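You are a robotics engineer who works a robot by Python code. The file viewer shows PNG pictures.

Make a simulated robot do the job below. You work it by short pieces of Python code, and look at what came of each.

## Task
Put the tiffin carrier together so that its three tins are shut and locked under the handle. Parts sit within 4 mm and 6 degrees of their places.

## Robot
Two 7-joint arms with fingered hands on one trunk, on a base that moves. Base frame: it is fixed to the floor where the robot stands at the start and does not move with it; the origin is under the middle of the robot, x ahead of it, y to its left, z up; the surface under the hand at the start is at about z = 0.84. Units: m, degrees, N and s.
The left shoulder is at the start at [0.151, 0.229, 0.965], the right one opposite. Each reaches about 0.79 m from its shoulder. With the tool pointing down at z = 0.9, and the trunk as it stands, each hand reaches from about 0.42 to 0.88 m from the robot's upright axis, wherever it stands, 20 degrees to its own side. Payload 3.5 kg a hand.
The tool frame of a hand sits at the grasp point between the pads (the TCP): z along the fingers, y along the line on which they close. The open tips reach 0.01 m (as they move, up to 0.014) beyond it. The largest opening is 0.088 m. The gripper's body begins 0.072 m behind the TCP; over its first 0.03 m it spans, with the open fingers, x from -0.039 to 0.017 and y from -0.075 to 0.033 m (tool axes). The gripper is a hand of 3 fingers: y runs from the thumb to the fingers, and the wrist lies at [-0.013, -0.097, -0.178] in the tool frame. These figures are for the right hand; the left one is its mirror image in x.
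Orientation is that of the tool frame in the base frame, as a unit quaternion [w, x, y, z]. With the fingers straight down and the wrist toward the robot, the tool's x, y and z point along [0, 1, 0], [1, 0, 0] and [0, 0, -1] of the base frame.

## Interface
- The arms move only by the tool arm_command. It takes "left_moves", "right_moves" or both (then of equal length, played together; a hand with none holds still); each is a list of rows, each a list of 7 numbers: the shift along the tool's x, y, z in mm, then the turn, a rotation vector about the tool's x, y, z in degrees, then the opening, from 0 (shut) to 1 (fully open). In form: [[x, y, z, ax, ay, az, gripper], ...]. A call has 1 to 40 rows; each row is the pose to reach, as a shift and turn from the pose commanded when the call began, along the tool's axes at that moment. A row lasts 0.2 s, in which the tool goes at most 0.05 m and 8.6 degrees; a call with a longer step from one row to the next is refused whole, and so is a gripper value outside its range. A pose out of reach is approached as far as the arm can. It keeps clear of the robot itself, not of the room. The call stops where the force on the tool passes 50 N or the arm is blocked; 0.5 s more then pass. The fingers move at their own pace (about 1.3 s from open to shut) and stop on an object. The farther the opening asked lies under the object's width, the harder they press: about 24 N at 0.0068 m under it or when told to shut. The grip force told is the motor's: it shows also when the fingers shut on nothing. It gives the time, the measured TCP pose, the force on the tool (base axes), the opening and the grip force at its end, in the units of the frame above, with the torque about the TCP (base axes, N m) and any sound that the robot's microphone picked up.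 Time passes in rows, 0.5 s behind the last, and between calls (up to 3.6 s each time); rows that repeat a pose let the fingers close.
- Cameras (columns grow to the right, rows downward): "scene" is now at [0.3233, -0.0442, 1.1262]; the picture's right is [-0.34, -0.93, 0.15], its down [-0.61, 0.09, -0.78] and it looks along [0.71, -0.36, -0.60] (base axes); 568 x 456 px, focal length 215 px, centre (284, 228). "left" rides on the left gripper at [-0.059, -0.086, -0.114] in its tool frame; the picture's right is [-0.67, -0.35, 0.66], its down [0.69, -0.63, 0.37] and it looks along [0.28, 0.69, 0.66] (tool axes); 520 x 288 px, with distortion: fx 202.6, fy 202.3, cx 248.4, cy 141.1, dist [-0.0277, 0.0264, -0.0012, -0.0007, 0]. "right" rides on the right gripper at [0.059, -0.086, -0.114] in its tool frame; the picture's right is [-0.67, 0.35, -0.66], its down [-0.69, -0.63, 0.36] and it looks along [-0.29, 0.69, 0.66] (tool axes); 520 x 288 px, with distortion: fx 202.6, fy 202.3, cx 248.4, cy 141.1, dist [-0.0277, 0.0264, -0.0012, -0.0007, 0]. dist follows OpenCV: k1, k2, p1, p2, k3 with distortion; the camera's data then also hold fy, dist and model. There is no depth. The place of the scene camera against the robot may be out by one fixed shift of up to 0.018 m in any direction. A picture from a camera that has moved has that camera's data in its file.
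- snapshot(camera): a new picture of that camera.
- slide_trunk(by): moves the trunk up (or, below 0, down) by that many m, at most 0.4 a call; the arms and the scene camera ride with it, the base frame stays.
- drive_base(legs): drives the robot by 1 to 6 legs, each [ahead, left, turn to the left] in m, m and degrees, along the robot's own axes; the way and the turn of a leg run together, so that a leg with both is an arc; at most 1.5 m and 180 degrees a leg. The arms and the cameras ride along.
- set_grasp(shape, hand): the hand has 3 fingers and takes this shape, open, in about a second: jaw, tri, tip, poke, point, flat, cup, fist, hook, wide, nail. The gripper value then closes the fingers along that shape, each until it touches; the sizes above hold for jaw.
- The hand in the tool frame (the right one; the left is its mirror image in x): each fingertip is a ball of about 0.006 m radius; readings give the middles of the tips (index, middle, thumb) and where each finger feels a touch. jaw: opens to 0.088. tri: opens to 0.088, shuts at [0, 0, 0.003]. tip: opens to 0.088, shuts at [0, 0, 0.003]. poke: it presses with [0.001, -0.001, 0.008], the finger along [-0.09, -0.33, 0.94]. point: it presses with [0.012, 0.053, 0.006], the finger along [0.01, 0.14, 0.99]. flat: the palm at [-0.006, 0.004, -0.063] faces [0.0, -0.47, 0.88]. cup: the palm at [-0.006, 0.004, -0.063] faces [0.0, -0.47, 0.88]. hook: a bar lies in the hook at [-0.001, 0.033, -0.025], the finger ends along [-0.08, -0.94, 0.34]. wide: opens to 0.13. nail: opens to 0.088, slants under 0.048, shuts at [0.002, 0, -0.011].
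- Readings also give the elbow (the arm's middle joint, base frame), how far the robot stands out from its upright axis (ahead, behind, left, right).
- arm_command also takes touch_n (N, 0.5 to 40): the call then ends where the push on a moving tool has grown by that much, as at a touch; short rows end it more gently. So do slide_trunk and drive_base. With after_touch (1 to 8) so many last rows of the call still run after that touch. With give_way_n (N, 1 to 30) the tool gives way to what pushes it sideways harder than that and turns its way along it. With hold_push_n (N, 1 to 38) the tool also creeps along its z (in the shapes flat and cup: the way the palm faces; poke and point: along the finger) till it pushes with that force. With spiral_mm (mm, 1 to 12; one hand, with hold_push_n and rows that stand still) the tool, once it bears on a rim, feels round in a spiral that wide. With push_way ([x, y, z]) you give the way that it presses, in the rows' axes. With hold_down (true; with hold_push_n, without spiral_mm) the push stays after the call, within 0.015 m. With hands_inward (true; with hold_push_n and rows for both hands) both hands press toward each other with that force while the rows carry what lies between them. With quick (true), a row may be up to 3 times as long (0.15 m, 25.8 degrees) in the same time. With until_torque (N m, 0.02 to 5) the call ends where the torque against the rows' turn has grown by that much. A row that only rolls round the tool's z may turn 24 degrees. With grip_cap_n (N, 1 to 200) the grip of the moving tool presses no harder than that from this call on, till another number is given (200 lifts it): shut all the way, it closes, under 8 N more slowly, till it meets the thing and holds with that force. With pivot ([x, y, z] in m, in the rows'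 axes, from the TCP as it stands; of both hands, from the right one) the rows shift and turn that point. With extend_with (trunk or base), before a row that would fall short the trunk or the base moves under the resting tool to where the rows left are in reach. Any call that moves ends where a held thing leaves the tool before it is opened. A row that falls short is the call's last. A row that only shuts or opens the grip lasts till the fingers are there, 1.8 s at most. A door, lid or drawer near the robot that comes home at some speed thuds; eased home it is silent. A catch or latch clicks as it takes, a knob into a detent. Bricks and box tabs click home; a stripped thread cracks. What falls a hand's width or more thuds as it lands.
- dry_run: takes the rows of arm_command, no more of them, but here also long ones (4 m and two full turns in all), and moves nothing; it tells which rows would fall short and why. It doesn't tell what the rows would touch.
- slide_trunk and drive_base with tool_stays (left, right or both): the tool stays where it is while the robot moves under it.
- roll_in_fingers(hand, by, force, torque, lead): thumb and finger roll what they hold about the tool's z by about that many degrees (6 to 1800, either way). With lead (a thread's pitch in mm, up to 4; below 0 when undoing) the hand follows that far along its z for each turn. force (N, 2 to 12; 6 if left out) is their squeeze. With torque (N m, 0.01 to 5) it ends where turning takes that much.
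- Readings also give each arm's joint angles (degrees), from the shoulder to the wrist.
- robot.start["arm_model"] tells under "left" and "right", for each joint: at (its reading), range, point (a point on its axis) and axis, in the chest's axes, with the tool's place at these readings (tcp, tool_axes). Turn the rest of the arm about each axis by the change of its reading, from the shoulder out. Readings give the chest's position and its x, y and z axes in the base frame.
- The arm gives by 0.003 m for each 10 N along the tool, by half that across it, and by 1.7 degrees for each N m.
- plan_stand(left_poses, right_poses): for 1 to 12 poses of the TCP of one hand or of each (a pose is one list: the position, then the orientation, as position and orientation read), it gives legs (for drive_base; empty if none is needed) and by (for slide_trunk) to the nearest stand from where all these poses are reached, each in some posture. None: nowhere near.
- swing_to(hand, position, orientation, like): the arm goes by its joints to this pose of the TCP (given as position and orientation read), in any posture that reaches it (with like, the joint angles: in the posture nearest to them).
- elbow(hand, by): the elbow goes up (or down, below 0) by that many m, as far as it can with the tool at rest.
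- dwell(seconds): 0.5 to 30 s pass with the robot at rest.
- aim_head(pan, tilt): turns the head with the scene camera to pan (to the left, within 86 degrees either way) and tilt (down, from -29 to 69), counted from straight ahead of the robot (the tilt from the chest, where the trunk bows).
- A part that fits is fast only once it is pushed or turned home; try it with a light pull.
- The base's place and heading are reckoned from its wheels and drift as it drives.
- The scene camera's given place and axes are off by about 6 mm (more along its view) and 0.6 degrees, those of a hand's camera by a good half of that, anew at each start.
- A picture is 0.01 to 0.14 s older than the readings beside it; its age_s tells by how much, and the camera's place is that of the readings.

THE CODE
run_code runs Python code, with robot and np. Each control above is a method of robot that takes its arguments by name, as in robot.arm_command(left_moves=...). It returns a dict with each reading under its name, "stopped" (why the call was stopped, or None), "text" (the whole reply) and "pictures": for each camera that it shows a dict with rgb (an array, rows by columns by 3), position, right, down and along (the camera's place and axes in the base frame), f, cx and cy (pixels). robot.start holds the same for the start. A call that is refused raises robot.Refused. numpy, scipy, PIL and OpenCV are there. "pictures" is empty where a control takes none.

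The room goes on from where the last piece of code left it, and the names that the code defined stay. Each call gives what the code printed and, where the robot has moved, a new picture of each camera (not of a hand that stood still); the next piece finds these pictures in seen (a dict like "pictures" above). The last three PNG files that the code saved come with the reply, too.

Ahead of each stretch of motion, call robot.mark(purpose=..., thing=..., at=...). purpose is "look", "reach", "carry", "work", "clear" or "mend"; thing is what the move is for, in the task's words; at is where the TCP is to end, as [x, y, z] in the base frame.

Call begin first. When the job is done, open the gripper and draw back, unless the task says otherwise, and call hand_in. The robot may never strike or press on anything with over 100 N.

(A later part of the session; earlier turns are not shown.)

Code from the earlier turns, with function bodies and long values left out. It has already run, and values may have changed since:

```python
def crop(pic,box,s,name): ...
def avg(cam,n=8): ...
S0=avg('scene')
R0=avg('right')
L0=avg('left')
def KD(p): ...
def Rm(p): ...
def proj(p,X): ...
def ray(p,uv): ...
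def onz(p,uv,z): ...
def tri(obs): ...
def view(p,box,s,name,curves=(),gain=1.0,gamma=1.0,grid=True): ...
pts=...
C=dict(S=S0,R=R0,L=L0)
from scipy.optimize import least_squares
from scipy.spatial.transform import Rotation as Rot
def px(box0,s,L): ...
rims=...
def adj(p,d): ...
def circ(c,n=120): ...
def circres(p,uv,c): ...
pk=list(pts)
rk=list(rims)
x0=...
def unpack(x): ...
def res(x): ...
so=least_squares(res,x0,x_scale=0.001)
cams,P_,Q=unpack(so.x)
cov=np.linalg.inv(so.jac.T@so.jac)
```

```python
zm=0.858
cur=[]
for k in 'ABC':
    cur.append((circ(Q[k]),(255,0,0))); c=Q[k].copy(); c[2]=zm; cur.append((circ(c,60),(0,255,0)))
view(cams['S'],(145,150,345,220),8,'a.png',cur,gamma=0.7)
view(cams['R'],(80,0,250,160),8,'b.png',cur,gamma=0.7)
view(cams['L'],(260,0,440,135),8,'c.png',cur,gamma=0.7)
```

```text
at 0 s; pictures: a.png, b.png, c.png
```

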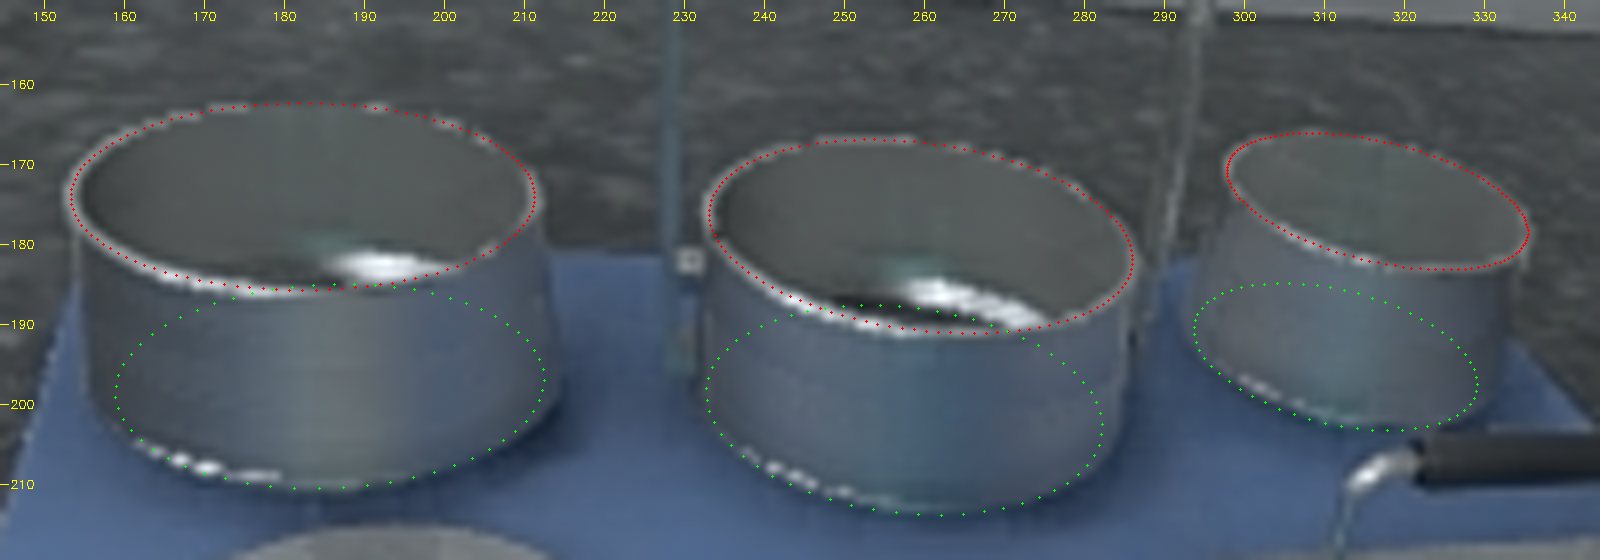

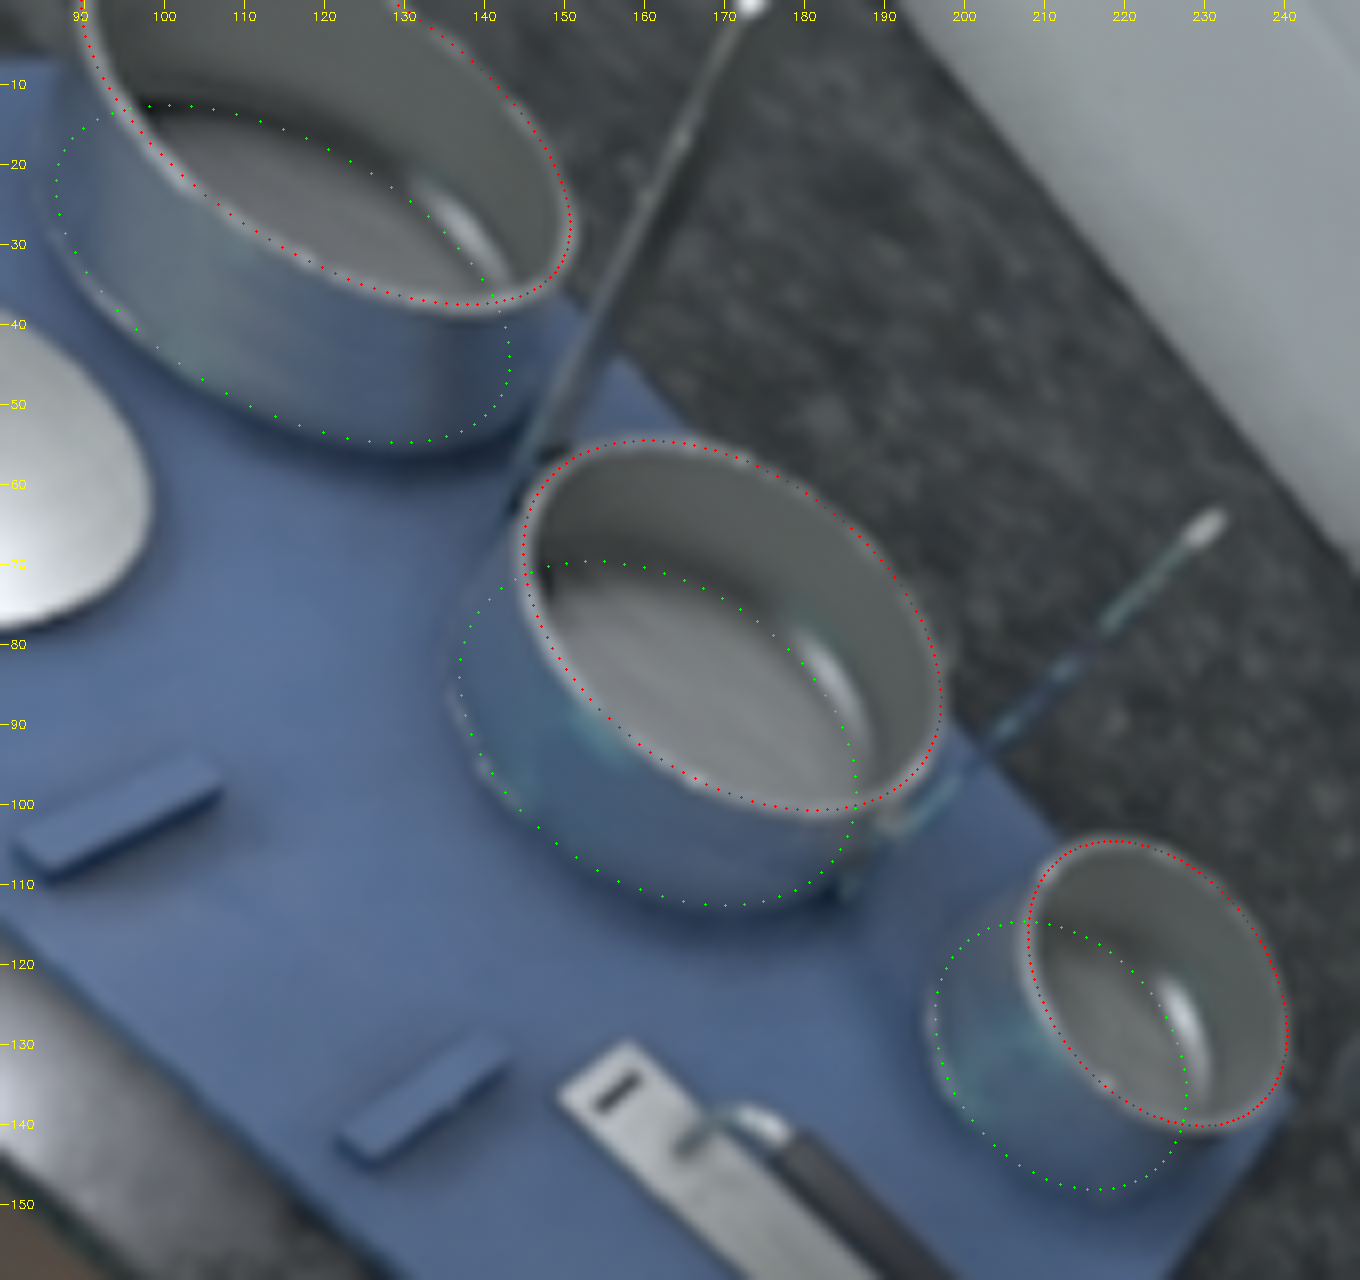

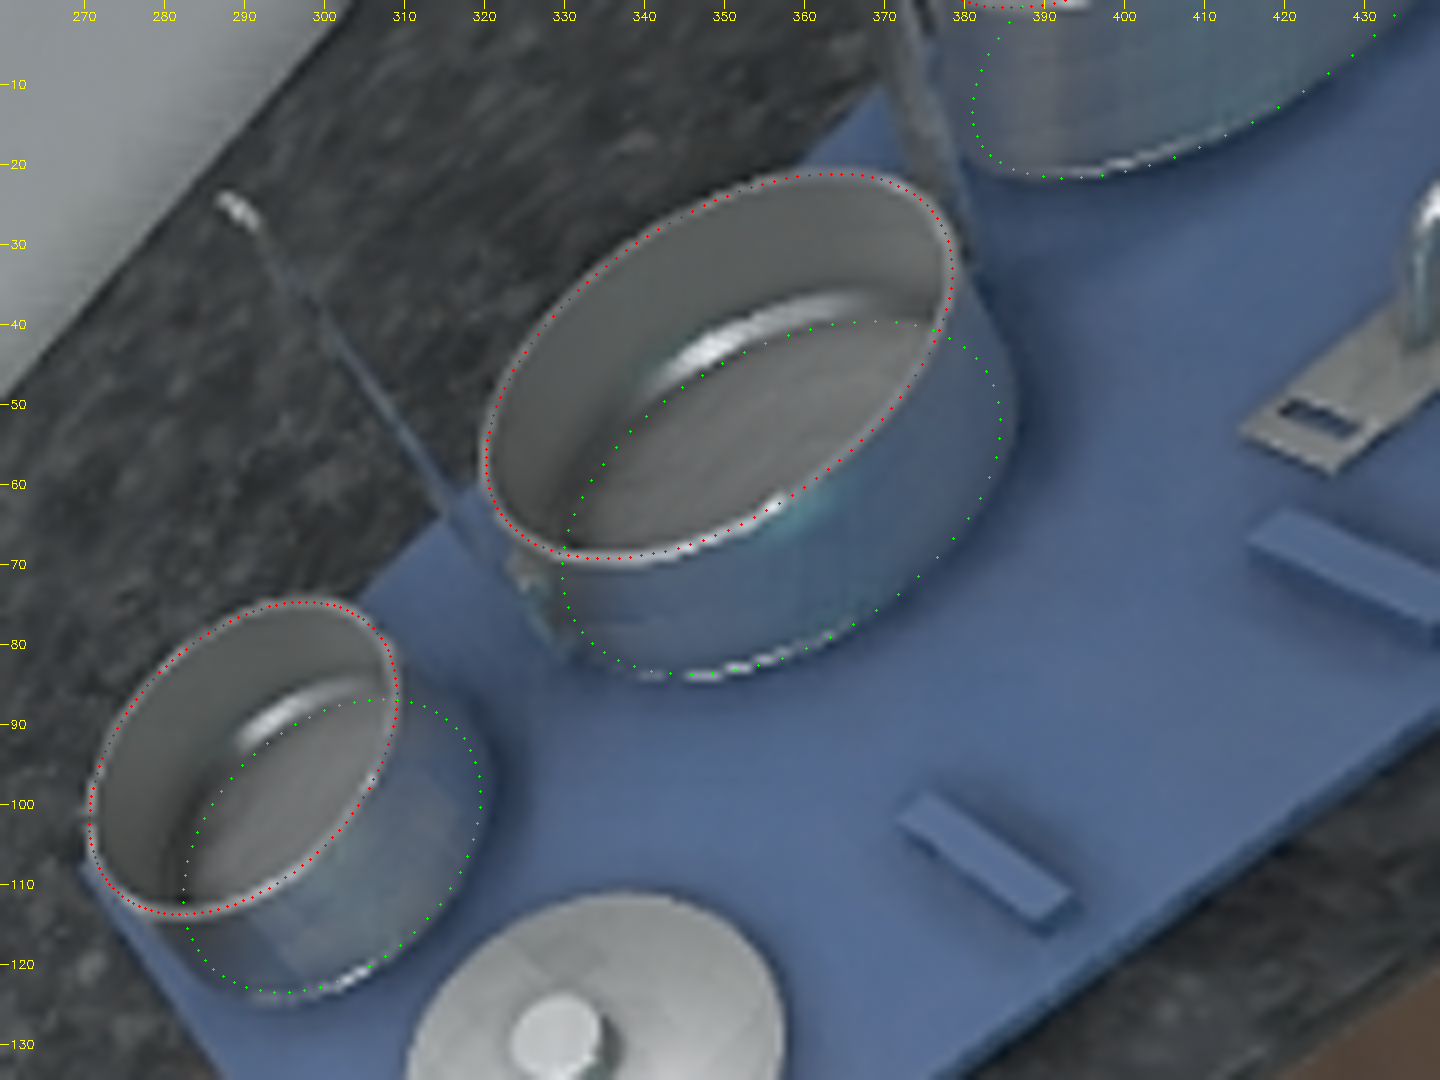

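```python
from scipy.interpolate import CubicSpline, PchipInterpolator
last=robot.start
def quat2R(q): return Rot.from_quat([q[1],q[2],q[3],q[0]]).as_matrix()
def R2quat(R): q=Rot.from_matrix(R).as_quat(); return [q[3],q[0],q[1],q[2]]
RD=np.array([[0,1,0],[1,0,0],[0,0,-1.]]).T
def Rdown(yaw=0,pitch=0):
    return Rot.from_euler('z',yaw,degrees=True).as_matrix()@Rot.from_euler('y',pitch,degrees=True).as_matrix()@RD
def pose(h,r=None):
    r=r or last
    return np.array(r[h+'_position']),quat2R(r[h+'_orientation'])
CMD={h:pose(h) for h in('left','right')}
def mkrows(h,Ps,Rs,gs):
    p0,R0_=CMD[h]
    return [[*map(float,R0_.T@(p-p0)*1000),*map(float,np.degrees(Rot.from_matrix(R0_.T@R).as_rotvec())),float(np.clip(g,0,1))] for p,R,g in zip(Ps,Rs,gs)]
def path(h,wps,R1=None,g0=1,g1=None,step=0.03,n=None,rot_span=(0,1),g_span=(0,1)):
    p0,Ra=CMD[h]; W=np.array([p0]+[np.array(w,float) for w in wps])
    R1=Ra if R1 is None else R1; g1=g0 if g1 is None else g1
    s=np.r_[0,np.cumsum(np.maximum(np.linalg.norm(np.diff(W,axis=0),axis=1),1e-6))]
    f=PchipInterpolator(s,W); ss=np.linspace(0,s[-1],400); X=f(ss)
    al=np.r_[0,np.cumsum(np.linalg.norm(np.diff(X,axis=0),axis=1))]; L=al[-1]
    rv=Rot.from_matrix(Ra.T@R1).as_rotvec()
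    if n is None: n=int(max(2,np.ceil(L*1.35/step),np.ceil(np.degrees(np.linalg.norm(rv))*1.5/7/(rot_span[1]-rot_span[0]))))
    t=np.arange(1,n+1)/n
    u=0.65*(0.5-0.5*np.cos(np.pi*t))+0.35*t
    Ps=f(np.interp(u*L,al,ss))
    sp=lambda a:np.clip((u-a[0])/(a[1]-a[0]),0,1)
    Rs=[Ra@Rot.from_rotvec(rv*k).as_matrix() for k in sp(rot_span)]
    gs=g0+(g1-g0)*sp(g_span)
    return list(Ps),Rs,list(gs)
def brief(r,hs=('left','right')):
    print('t',r['time_s'],'stopped:',r['stopped'])
    for l in r['text'].split('\n'):
        if any(l.startswith(h) for h in hs) or not (l.startswith('left') or l.startswith('right') or l.startswith('time_s') or l.startswith('chest axes') or l.startswith('stands')): print('  ',l)
def go(plans,**kw):
    global last
    n=max(len(v[0]) for v in plans.values()); args={}
    for h,(Ps,Rs,gs) in plans.items():
        k=n-len(Ps); args[h+'_moves']=mkrows(h,list(Ps)+[Ps[-1]]*k,list(Rs)+[Rs[-1]]*k,list(gs)+[gs[-1]]*k)
    r=robot.arm_command(**args,**kw); last=r
    for h,(Ps,Rs,gs) in plans.items():
        CMD[h]=(np.array(Ps[-1]),Rs[-1]) if not r['stopped'] and not('hold_push_n' in kw or 'give_way_n' in kw) else pose(h,r)
    brief(r,tuple(plans)); return r
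def dry(h,poses):
    r=robot.dry_run(**{h+'_moves':mkrows(h,[np.array(p) for p,_ in poses],[R for _,R in poses],[1]*len(poses))}); print(r['text'])
print(onz(cams['S'],[(228,146),(360,155),(40,190),(75,175)],0.85))
for yaw in (0,-20):
    R=Rdown(yaw)
    dry('left',[([.764,-.018,.98],R),([.764,-.018,.885],R),([.764,-.018,1.12],R),([.738,-.173,1.12],R),([.738,-.173,.93],R)])
R=Rdown(0)
dry('right',[([.755,-.325,.98],R),([.755,-.325,.885],R),([.755,-.325,1.12],R),([.738,-.173,1.12],R),([.738,-.173,.98],R)])
dry('right',[([.764,-.018,1.12],R),([.764,-.018,.885],R),([.764,-.018,1.12],R),([.738,-.173,1.12],R),([.738,-.173,.93],R)])
```

```text
[[ 1.1227 -0.1623  0.85  ]
 [ 1.0777 -0.7325  0.85  ]
 [ 0.8251  0.2477  0.85  ]
 [ 0.891   0.2114  0.85  ]]
left hand would fall short: row 1, 3, 4, 5 (row 1: the arm is stretched; short by 0.009 m and 0.0 degrees; no clear posture reaches the last pose from here; it does with the base 0.071 m ahead and -0.071 to the left; with extend_with the robot looks for a place from which the rows are in reach)
left fingertips at the last pose, as now bent (base frame): [[0.786, -0.176, 0.931], [0.787, -0.162, 0.93], [0.687, -0.172, 0.931]]
left hand would fall short: row 1, 3, 4, 5 (row 1: the arm is stretched; short by 0.004 m and 0.0 degrees; no clear posture reaches the last pose from here; it does with the base 0.071 m ahead and -0.071 to the left; it does with the tool turned by [-10.0, -28.0, 0.0] degrees about the base axes; with extend_with the robot looks for a place from which the rows are in reach)
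left fingertips at the last pose, as now bent (base frame): [[0.782, -0.193, 0.931], [0.787, -0.18, 0.93], [0.69, -0.154, 0.931]]
right hand would fall short: row 3, 4 (row 3: the arm is stretched; short by 0.048 m and 0.0 degrees; another posture of the arm reaches the last pose; with extend_with the robot looks for a place from which the rows are in reach)
right fingertips at the last pose, as now bent (base frame): [[0.786, -0.167, 0.979], [0.787, -0.181, 0.978], [0.687, -0.172, 0.98]]
right hand would fall short: row 1, 2, 3, 4 (row 1: the arm is stretched; short by 0.078 m and 0.0 degrees; another posture of the arm reaches the last pose; with extend_with the robot looks for a place from which the rows are in reach)
right fingertips at the last pose, as now bent (base frame): [[0.786, -0.167, 0.929], [0.787, -0.181, 0.928], [0.687, -0.172, 0.93]]
at 0 s; pictures: scene
```

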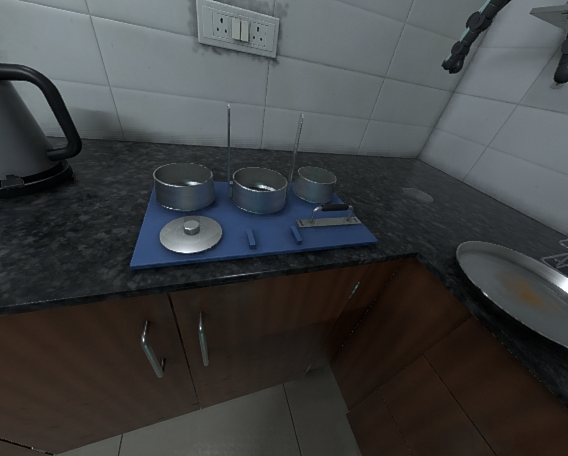

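```python
q=R2quat(Rdown(0))
Lp=[[.764,-.018,.98],[.764,-.018,.885],[.764,-.018,1.11],[.738,-.173,1.11],[.738,-.173,.93],[.633,-.024,.87]]
Rp=[[.755,-.325,.885],[.755,-.325,1.11],[.738,-.173,1.12],[.738,-.173,.98],[.627,-.306,.89]]
r=robot.plan_stand(left_poses=[p+q for p in Lp],right_poses=[p+q for p in Rp]);print(r['text'])
r=robot.plan_stand(right_poses=[p+q for p in Lp+Rp]);print(r['text'])
r=robot.plan_stand(right_poses=[p+q for p in Rp]);print(r['text'])
r=robot.plan_stand(left_poses=[p+q for p in Lp]);print(r['text'])
print('counter edge',onz(cams['S'],[(0,308),(170,285),(418,254),(470,310),(567,390)],0.85))
print('floor',onz(cams['S'],[(200,408),(330,365),(350,420)],0.0),onz(cams['S'],[(200,408),(330,365),(350,420)],0.1))
print('handles',tri([(cams['S'],np.array([202,314.])),(cams['L'],np.array([373.5,173.5]))]))
print('tray',onz(cams['S'],[(457,250),(480,290),(540,335)],0.86))
```

```text
legs: [[0.225, -0.075, 0.0]]
by: 0.1
legs: [[0.225, 0.075, 0.0]]
by: 0.0
legs: [[0.15, 0.0, 0.0]]
by: 0.1
legs: [[0.225, -0.15, 0.0]]
by: 0.0
counter edge [[ 0.5448  0.1864  0.85  ]
 [ 0.5358  0.0098  0.85  ]
 [ 0.5048 -0.4626  0.85  ]
 [ 0.376  -0.443   0.85  ]
 [ 0.2543 -0.4602  0.85  ]]
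floor [[ 0.5868  0.0293  0.    ]
 [ 0.564  -0.5648  0.    ]
 [ 0.3562 -0.5425  0.    ]] [[ 0.5625  0.0234  0.1   ]
 [ 0.5417 -0.5179  0.1   ]
 [ 0.3524 -0.4976  0.1   ]]
handles (array([ 0.5698, -0.0244,  0.6993]), [array([-0.4,  0.1]), array([ 0.2, -0.2])])
tray [[ 0.4882 -0.5595  0.86  ]
 [ 0.3969 -0.4938  0.86  ]
 [ 0.3103 -0.5052  0.86  ]]
at 0 s; pictures: scene
```

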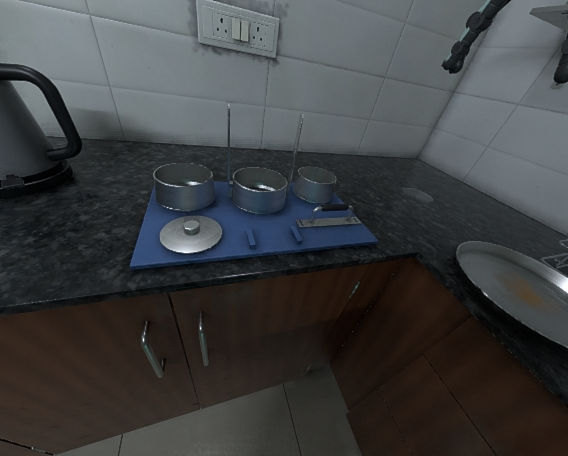

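```python
robot.mark(purpose='reach',thing='middle tin',at=[0.69,-0.033,1.25])
r=robot.slide_trunk(by=0.1); last=r; print(r['text'])
CMD={h:pose(h) for h in('left','right')}
r=robot.plan_stand(left_poses=[p+q for p in Lp],right_poses=[p+q for p in Rp]);print(r['text'])
S1=avg('scene');R1=avg('right');L1=avg('left'); st1=last
```

```text
time_s: 1.8
left_position: [0.4673, 0.0431, 1.248]
left_orientation: [-0.002, 0.707, 0.707, -0.003]
left_contact_force: [0.8, 0.6, 0.5]
left_ft_torque: [0.03, 0.01, 0.0]
left_finger_gap: 0.0878
left_grasp_force: 0.0
left_shape: jaw
left_fingertips: [[-0.0054, 0.0487, 0.002], [0.0095, 0.0501, 0.0026], [-0.0007, -0.05, 0.0006]]
left_joint angles: [158.2, 53.5, -90.9, 87.1, 144.8, -110.3, 101.6]
left_elbow: [0.2579, 0.3084, 1.3331]
right_position: [0.4842, -0.3128, 1.2511]
right_orientation: [-0.002, 0.707, 0.707, 0.001]
right_contact_force: [0.1, -0.2, -1.0]
right_ft_torque: [-0.03, 0.03, -0.01]
right_finger_gap: 0.0876
right_grasp_force: 0.1
right_shape: jaw
right_fingertips: [[0.0049, 0.0491, 0.0024], [-0.0086, 0.0492, 0.0022], [0.0007, -0.0504, 0.001]]
right_joint angles: [134.9, 87.3, -67.0, 90.6, 143.2, -127.6, 81.1]
right_elbow: [0.227, -0.4613, 1.2345]
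trunk travel left (down, up): [-0.15, 0.305]
robot x, y, heading: [-0.0057, -0.0006, 0.0]
stands out: [0.549, 0.234, 0.37, 0.53]
chest position: [0.048, -0.0009, 1.0649]
chest axes: [[0.9686, 0.0003, -0.2487], [0.0, 1.0, 0.0012], [0.2487, -0.0012, 0.9686]]
head pan, tilt: [-21.8, 14.3]
legs: [[0.225, -0.075, 0.0]]
by: 0.0
at 2 s; pictures: scene, right, left
```

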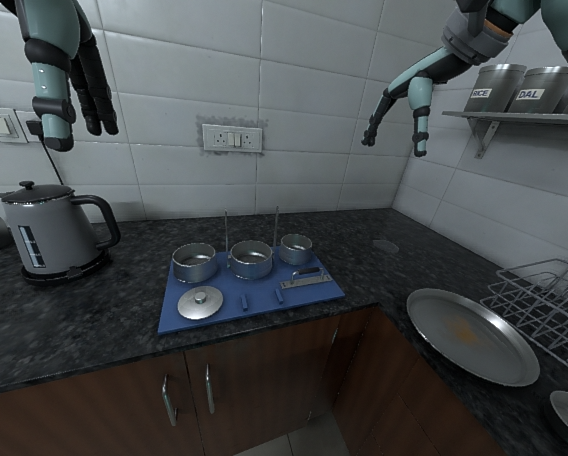

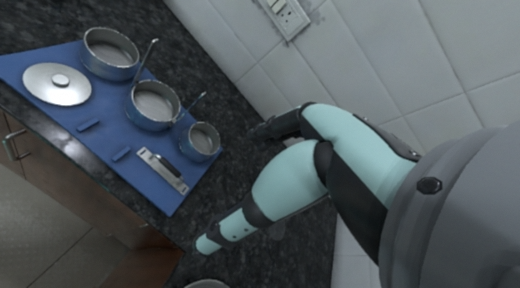

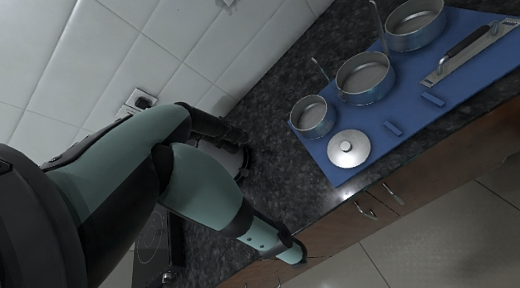

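```python
robot.mark(purpose='reach',thing='middle tin',at=[0.69,-0.033,1.25])
r=robot.drive_base(legs=[[0.225,-0.075,0]]); last=r; print(r['text'])
robot.mark(purpose='look',thing='tiffin carrier',at=r['left_position'])
r=robot.aim_head(pan=-14,tilt=36); last=r
CMD={h:pose(h) for h in('left','right')}
S2=avg('scene');R2=avg('right');L2=avg('left'); st2=last
print({k:v for k,v in S2.items() if k!='rgb'})
```

```text
time_s: 4.2
left_position: [0.696, -0.034, 1.2507]
left_orientation: [0.0, 0.706, 0.708, -0.002]
left_contact_force: [-0.1, 0.9, -0.5]
left_ft_torque: [0.01, -0.03, 0.0]
left_finger_gap: 0.0878
left_grasp_force: 0.0
left_shape: jaw
left_fingertips: [[-0.0054, 0.0487, 0.002], [0.0095, 0.0501, 0.0026], [-0.0007, -0.05, 0.0006]]
left_joint angles: [158.5, 53.6, -90.9, 87.4, 145.0, -110.4, 101.8]
left_elbow: [0.4884, 0.2305, 1.3335]
right_position: [0.7146, -0.3892, 1.2515]
right_orientation: [0.0, 0.707, 0.708, 0.002]
right_contact_force: [0.1, -0.6, -0.3]
right_ft_torque: [0.0, -0.01, 0.02]
right_finger_gap: 0.0876
right_grasp_force: 0.1
right_shape: jaw
right_fingertips: [[0.0049, 0.0491, 0.0024], [-0.0086, 0.0492, 0.0022], [0.0007, -0.0504, 0.001]]
right_joint angles: [135.1, 87.5, -67.0, 90.7, 143.4, -127.7, 81.2]
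right_elbow: [0.4584, -0.5394, 1.233]
trunk travel left (down, up): [-0.149, 0.306]
robot x, y, heading: [0.2311, -0.0761, -0.0]
stands out: [0.547, 0.265, 0.37, 0.53]
chest position: [0.2781, -0.0788, 1.0651]
chest axes: [[0.9689, 0.0023, -0.2476], [-0.0021, 1.0, 0.0011], [0.2476, -0.0005, 0.9689]]
head pan, tilt: [-21.8, 14.3]
{'position': array([ 0.4508, -0.1032,  1.2415]), 'right': array([-0.2311, -0.9712,  0.0586]), 'down': array([-0.754 ,  0.1407, -0.6416]), 'along': array([ 0.6148, -0.1924, -0.7648]), 'f': 215.2, 'cx': 284.0, 'cy': 228.0, 'age_s': 0.032, 'diff': 0.8068824128984433}
at 5 s; pictures: scene, right, left
```

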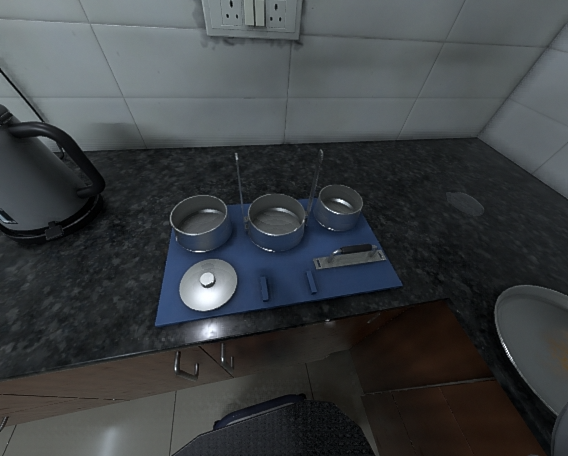

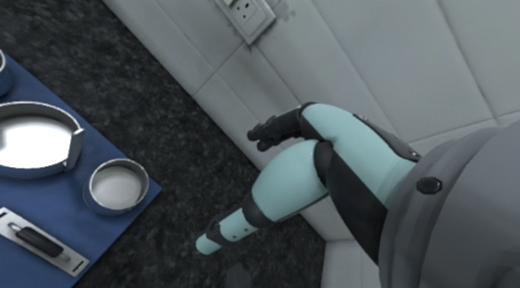

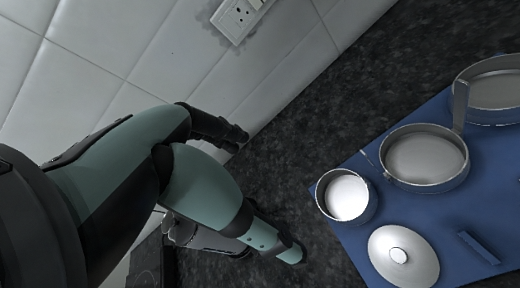

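```python
off={c:so.x[6*i:6*i+6] for i,c in enumerate('SRL')}
cur=[circ(Q[k],60) for k in rk]+[np.array([P_[k] for k in pk])]
view(adj(S2,off['S']),(150,140,410,330),6,'a.png',cur,gamma=0.7)
view(adj(R2,off['R']),(0,90,170,288),7,'b.png',cur,gamma=0.7)
view(adj(L2,off['L']),(300,50,520,288),6,'c.png',cur,gamma=0.7)
```

```text
at 5 s; pictures: a.png, b.png, c.png
```

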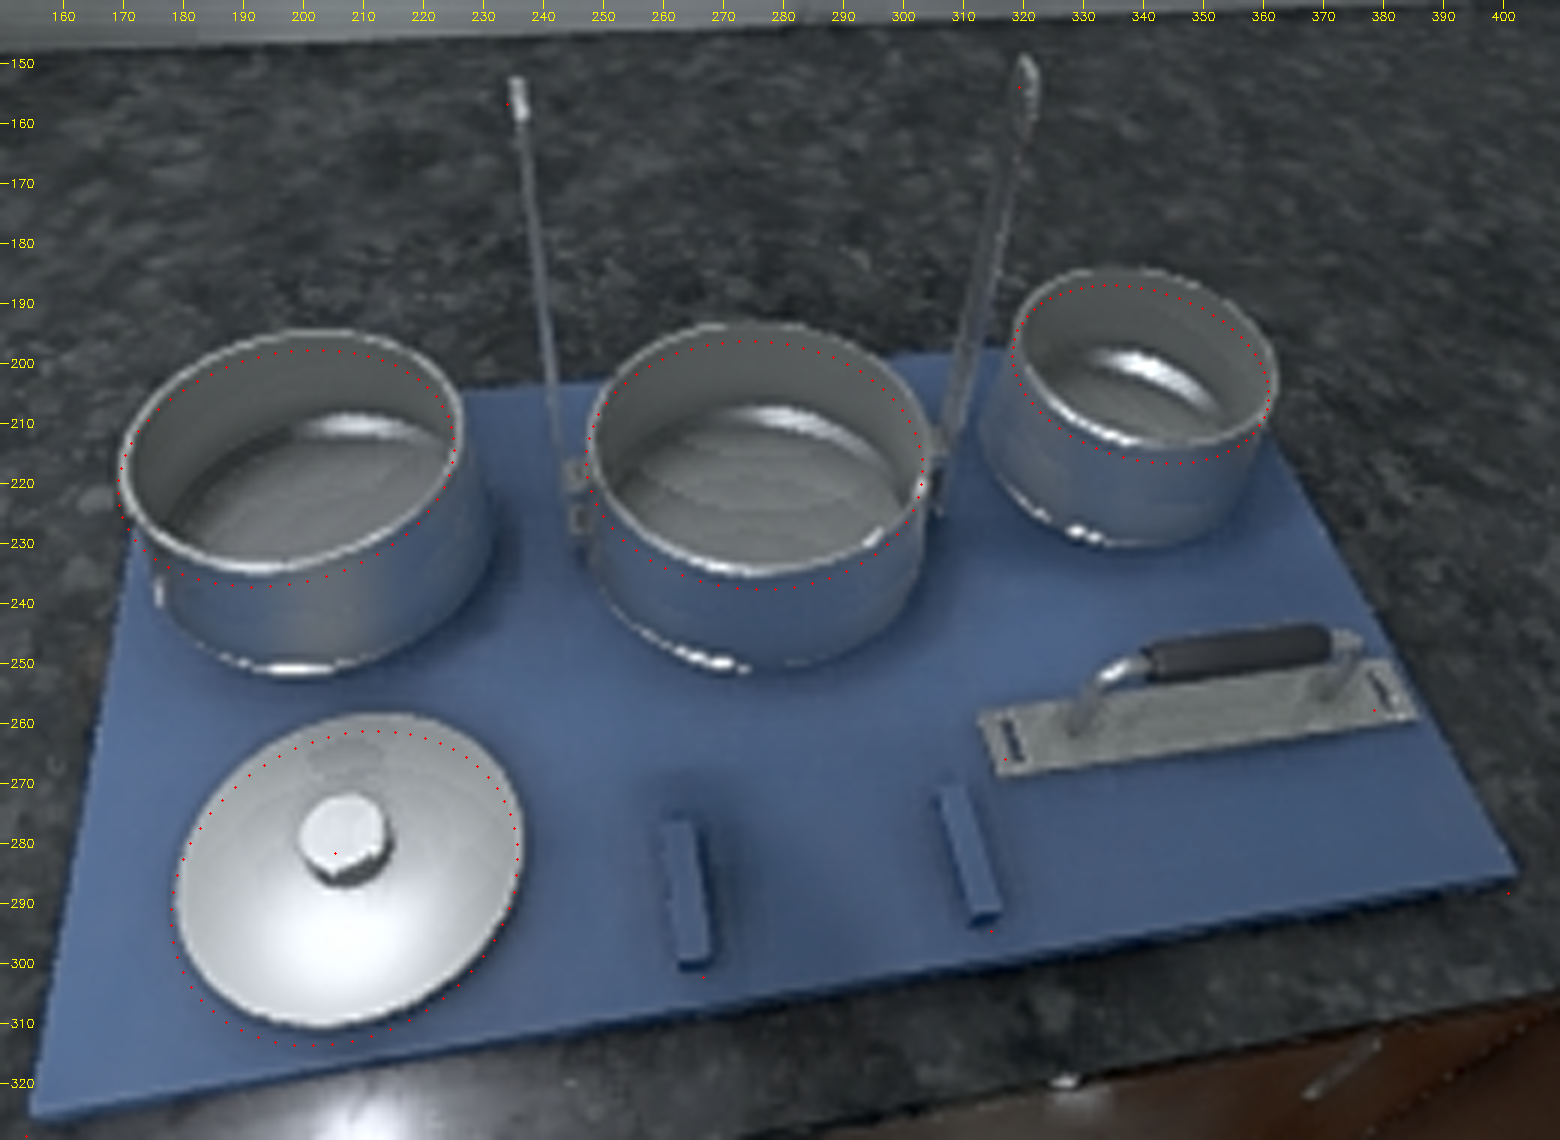

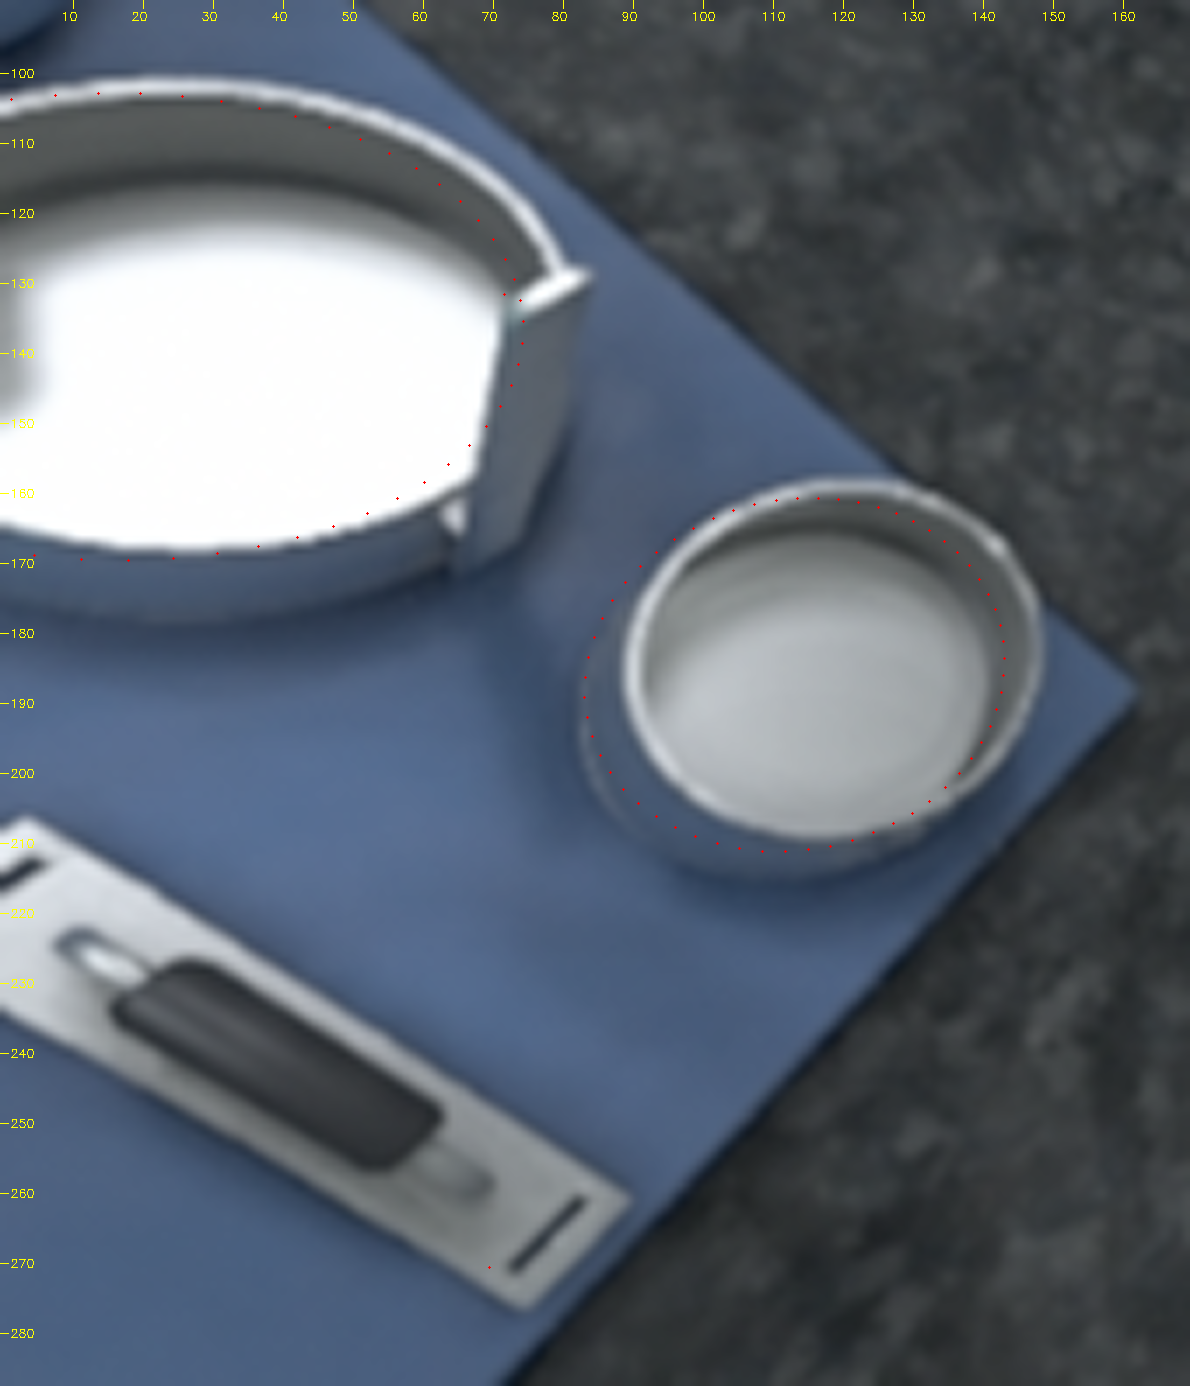

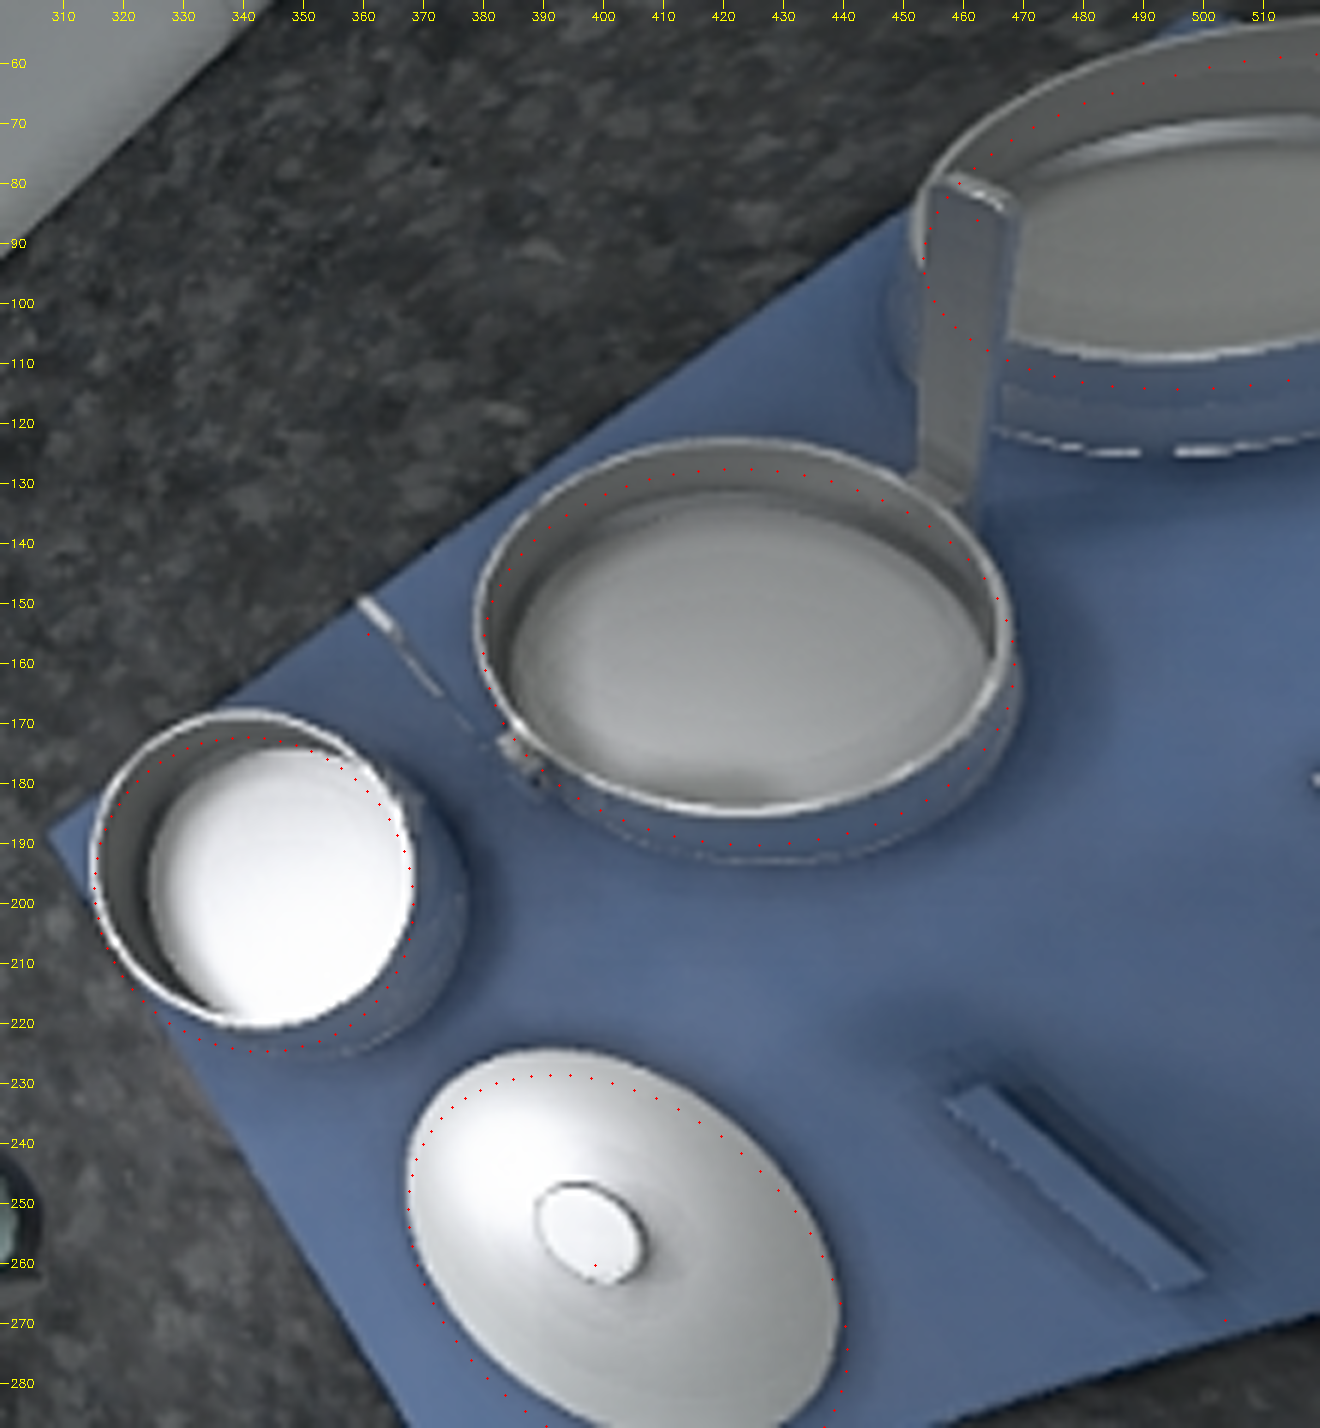

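```python
# general bundle
V={'S0':('S',S0,0),'R0':('R',R0,0),'L0':('L',L0,0),'S1':('S',S1,0),'R1':('R',R1,0),'L1':('L',L1,0),'S2':('S',S2,1),'R2':('R',R2,1),'L2':('L',L2,1)}
OP={k:{c+'0':np.array(u,float) for c,u in v.items()} for k,v in pts.items()}
OC={k:{c+'0':u for c,u in v.items()} for k,v in rims.items()}
def addp(view_,b,s,d):
    for k,u in d.items(): OP.setdefault(k,{})[view_]=px(b,s,[u])[0]
def addc(view_,b,s,d):
    for k,u in d.items(): OC.setdefault(k,{})[view_]=px(b,s,u)
addp('S2',(150,140),6,dict(knob=(343,833),slotL=(1012,741),slotR=(1382,692),matNL=(30,1108),matNR=(1517,868),blkL=(711,958),blkR=(1000,910),tipL=(517,88),tipR=(1028,67)))
addp('R2',(0,90),7,dict(slotR=(547,1235),tipR=(555,288),matFR=(1140,690)))
addp('L2',(300,50),6,dict(knob=(590,1233),tipL=(369,606),tipR=(977,188),matFL=(47,835),blkL=(1205,1275)))
addp('R0',(110,0),6,dict(matFR=(790,827)))
addp('L0',(260,10),8,dict(matFL=(80,790)))
for k in('tipL','tipR'):
    for v in('S0','L0','R0'): OP[k].pop(v,None)
addc('S2',(150,140),6,dict(A=[(125,475),(150,415),(230,352),(320,332),(410,352),(460,420),(430,495),(350,550),(260,568),(170,545)],
 B=[(593,440),(625,375),(700,330),(790,328),(880,370),(925,450),(878,540),(800,570),(720,569),(640,530)],
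 C=[(1017,340),(1050,290),(1120,271),(1200,288),(1260,340),(1274,385),(1240,430),(1180,445),(1120,438),(1055,405)],
 lid=[(176,900),(210,805),(290,735),(390,712),(480,745),(524,835),(495,930),(410,1005),(320,1026),(225,995)]))
addc('R2',(0,90),7,dict(B=[(20,103),(160,85),(300,102),(420,140),(510,198),(552,255)],
 C=[(632,665),(660,580),(740,512),(860,486),(995,545),(1038,645),(1005,735),(950,795),(680,780)]))
addc('L2',(300,50),6,dict(A=[(95,865),(130,770),(240,714),(330,740),(150,980),(110,930)],
 B=[(479,620),(520,525),(620,462),(740,443),(860,465),(960,530),(1004,620),(970,710),(870,783),(740,810),(610,787),(520,722)],
 C=[(918,225),(960,145),(1060,78),(1200,35),(1160,358),(1060,349),(1280,345)],
 lid=[(407,1190),(440,1100),(550,1048),(680,1090),(790,1190),(842,1320),(810,1410),(450,1325),(520,1400)]))
X0=dict(P_); X0.update(matFR=np.array([.83,-.4,.858]),matFL=np.array([.85,.05,.858])); Q0=dict(Q)
EXTRA=[]
def camadj(name,par):
    c,p,stand=V[name]; q=adj(p,par['m'+c])
    if c=='S': q['position']=q['position']+par['shift']
    q=adj(q,par['n'+name])
    if stand==0:
        d=par['drift']; Rz=Rot.from_euler('z',d[2]).as_matrix(); o=np.array([.7,-.17,0])
        q['position']=Rz@(q['position']-o)+o+[d[0],d[1],0]
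        for a in('right','down','along'): q[a]=Rz@q[a]
    return q
PAR={}
def bundle(verbose=True):
    global PAR,CAM
    used=sorted({v for o in list(OP.values())+list(OC.values()) for v in o})
    pr={'mS':np.r_[.004,.004,.007,[np.radians(.45)]*3],'mR':np.r_[.002,.002,.0035,[np.radians(.25)]*3],'mL':np.r_[.002,.002,.0035,[np.radians(.25)]*3],'shift':np.full(3,.008),'drift':np.array([.01,.01,.01])}
    for v in V: 
        if v in used: pr['n'+v]=np.r_[[.0005]*3,[np.radians(.08)]*3]
    init={k:PAR.get(k,np.zeros(len(s))) for k,s in pr.items()}
    for k in OP: init['p'+k]=PAR.get('p'+k,X0.get(k))
    for k in OC: init['c'+k]=PAR.get('c'+k,Q0.get(k))
    keys=list(init); idx=np.cumsum([0]+[len(init[k]) for k in keys])
    un=lambda x:{k:x[idx[i]:idx[i+1]] for i,k in enumerate(keys)}
    def res(x,det=None):
        par=un(x); r=[par[k]/s for k,s in pr.items()]
        cs={v:camadj(v,par) for v in used}
        for k,o in OP.items():
            for v,u in o.items():
                e=proj(cs[v],par['p'+k])[0]-u; r.append(e/.5)
                if det is not None: det.append((k,v,float(np.linalg.norm(e))))
        for k,o in OC.items():
            for v,u in o.items():
                e=circres(cs[v],u,par['c'+k]); r.append(e/.5/max(1,np.sqrt(len(u)/12)))
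                if det is not None: det.append(('c'+k,v,float(np.sqrt(np.mean(e**2)))))
        z=lambda k:par['p'+k][2]
        r.append(np.array([z('matNL')-z('matNR'),z('matNL')-z('matFR'),z('matNL')-z('matFL'),z('slotL')-z('slotR'),z('tipL')-z('tipR'),z('blkL')-z('blkR')])/.0006)
        for f in EXTRA: r.append(np.atleast_1d(f(par,cs)))
        return np.concatenate(r)
    s=least_squares(res,np.concatenate([init[k] for k in keys]),x_scale=.001,loss='soft_l1',f_scale=2,max_nfev=15)
    PAR.update(un(s.x)); sd=un(np.sqrt(np.diag(np.linalg.inv(s.jac.T@s.jac))))
    CAM={v:camadj(v,PAR) for v in used}
    det=[];res(s.x,det)
    print('cost',s.cost,len(s.fun),'worst',[(a,b,round(c,2)) for a,b,c in sorted(det,key=lambda d:-d[2])[:6]])
    if verbose:
        for k in keys:
            if k[0]!='n': print(k,PAR[k],'+-',sd[k])
bundle()
```

```text
cost 61.9446637412151 360 worst [('clid', 'L2', 1.0), ('blkR', 'R0', 0.74), ('matNL', 'S2', 0.72), ('matNR', 'S2', 0.65), ('matFR', 'R0', 0.57), ('matNR', 'R0', 0.56)]
mS [-0.0001  0.0012 -0.0054 -0.0059  0.0062  0.0027] +- [0.0036 0.0036 0.004  0.0034 0.0037 0.0029]
mR [ 0.0009  0.0007 -0.0082  0.0001 -0.0022 -0.0019] +- [0.0018 0.0017 0.003  0.0032 0.0031 0.0028]
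mL [-0.0009  0.0026  0.0005 -0.0026 -0.0047  0.0016] +- [0.0018 0.002  0.0028 0.0031 0.0033 0.0028]
shift [-0.0094  0.0072 -0.0023] +- [0.0043 0.0039 0.0041]
drift [ 0.0053 -0.003  -0.001 ] +- [0.0019 0.0011 0.0024]
pknob [ 0.6357 -0.0244  0.8816] +- [0.0027 0.0026 0.0045]
pslotL [ 0.6353 -0.2399  0.8614] +- [0.0028 0.0021 0.0047]
pslotR [ 0.6273 -0.379   0.8613] +- [0.0028 0.0024 0.0047]
ptipL [ 0.7485 -0.105   1.0524] +- [0.0029 0.0021 0.0035]
ptipR [ 0.7381 -0.2439  1.0525] +- [0.0027 0.0019 0.0035]
pmatNL [0.5828 0.063  0.8566] +- [0.0029 0.0032 0.0048]
pmatNR [ 0.5566 -0.3908  0.8567] +- [0.0029 0.0029 0.0048]
pblkL [ 0.5811 -0.1247  0.868 ] +- [0.0026 0.0022 0.0045]
pblkR [ 0.5761 -0.2133  0.8681] +- [0.0027 0.0021 0.0045]
pmatFR [ 0.8231 -0.4068  0.8565] +- [0.0034 0.0028 0.0048]
pmatFL [0.8479 0.0493 0.8566] +- [0.0037 0.0034 0.0048]
cA [ 0.7673 -0.0186  0.9148  0.0539] +- [0.003  0.0026 0.0043 0.0005]
cB [ 0.7421 -0.174   0.9136  0.0586] +- [0.0028 0.0021 0.0043 0.0005]
cC [ 0.7598 -0.3287  0.9135  0.0491] +- [0.0029 0.0022 0.0043 0.0004]
clid [ 0.6361 -0.0244  0.8645  0.0512] +- [0.0027 0.0026 0.0046 0.0004]
at 5 s; pictures: none, as the robot has not moved
```

```python
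A=PAR['cA'].copy()
robot.mark(purpose='reach',thing='middle tin',at=[A[0],A[1],0.89])
r=robot.set_grasp(shape='wide',hand='left'); last=r
print(r['left_fingertips'],r['left_finger_gap'])
dry('left',[([A[0],A[1],.95],RD),([A[0],A[1],.885],RD),([A[0],A[1],1.11],RD),([.742,-.174,1.11],RD),([.742,-.174,.93],RD)])
r=go({'left':path('left',[[A[0]-.012,A[1]-.002,1.08],[A[0],A[1],.95]],RD,step=0.04)})
S3=avg('scene');L3=avg('left');R3=avg('right');st3=last
```

```text
[[-0.0049, 0.0687, -0.011], [0.0087, 0.0684, -0.009], [0.0012, -0.0693, -0.0116]] 0.1276
every row is in reach
left fingertips at the last pose, as now bent (base frame): [[0.81, -0.177, 0.942], [0.809, -0.163, 0.94], [0.671, -0.171, 0.943]]
t 9.1 stopped: None
   left_position: [0.7671, -0.0178, 0.9493]
   left_orientation: [0.0, 0.707, 0.708, -0.002]
   left_contact_force: [0.1, -0.1, -0.2]
   left_ft_torque: [0.03, 0.01, -0.01]
   left_finger_gap: 0.1286
   left_grasp_force: 0.0
   left_shape: wide
   left_fingertips: [[-0.005, 0.0703, -0.0118], [0.0093, 0.071, -0.0109], [-0.0003, -0.0703, -0.0127]]
   left_joint angles: [122.6, 53.9, -94.2, 113.6, 95.4, -84.8, 116.7]
   left_elbow: [0.59, 0.2627, 1.1981]
   left joints allow a turn about the tool's z of: [130.0, -80.0]
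   trunk travel left (down, up): [-0.149, 0.306]
   robot x, y, heading: [0.2309, -0.076, -0.0]
   chest position: [0.2783, -0.0785, 1.0647]
   head pan, tilt: [-13.9, 36.1]
at 9 s; pictures: scene, left
```

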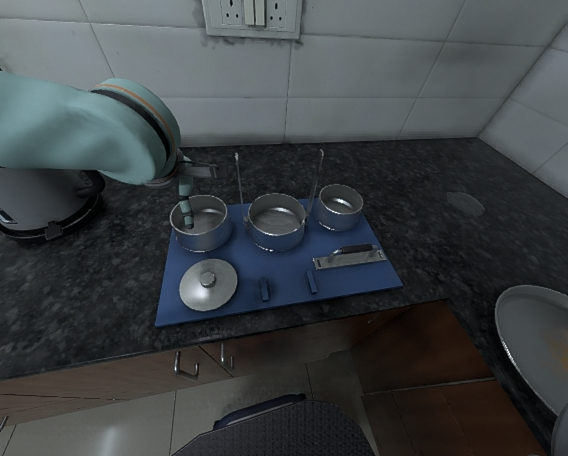

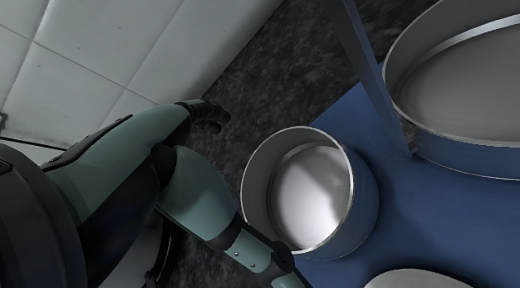

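```python
def cam_now(c,p):
    q=adj(p,PAR['m'+c])
    if c=='S': q['position']=q['position']+PAR['shift']
    return q
def tips(h,r=None):
    r=r or last; p,R=pose(h,r); return p+np.array(r[h+'_fingertips'])@R.T
def ball(c,p,r=.006):
    d=c-p['position'];d/=np.linalg.norm(d);a=np.cross(d,[0,0,1]);a/=np.linalg.norm(a);b=np.cross(d,a)
    t=np.linspace(0,2*np.pi,20);return c+r*(np.outer(np.cos(t),a)+np.outer(np.sin(t),b))
def model(): return [circ(PAR['c'+k],90) for k in OC]+[np.array([PAR['p'+k] for k in OP])]
cs=cam_now('S',S3);cl=cam_now('L',L3)
view(cs,(130,130,330,260),7,'a.png',model()+[(ball(t,cs),(0,255,0)) for t in tips('left')],gamma=0.7)
view(cl,(170,80,400,288),6,'b.png',model()+[(ball(t,cl),(0,255,0)) for t in tips('left')],gamma=0.7)
view(cl,(300,0,520,200),6,'c.png',model(),gamma=0.6)
```

```text
at 9 s; pictures: a.png, b.png, c.png
```

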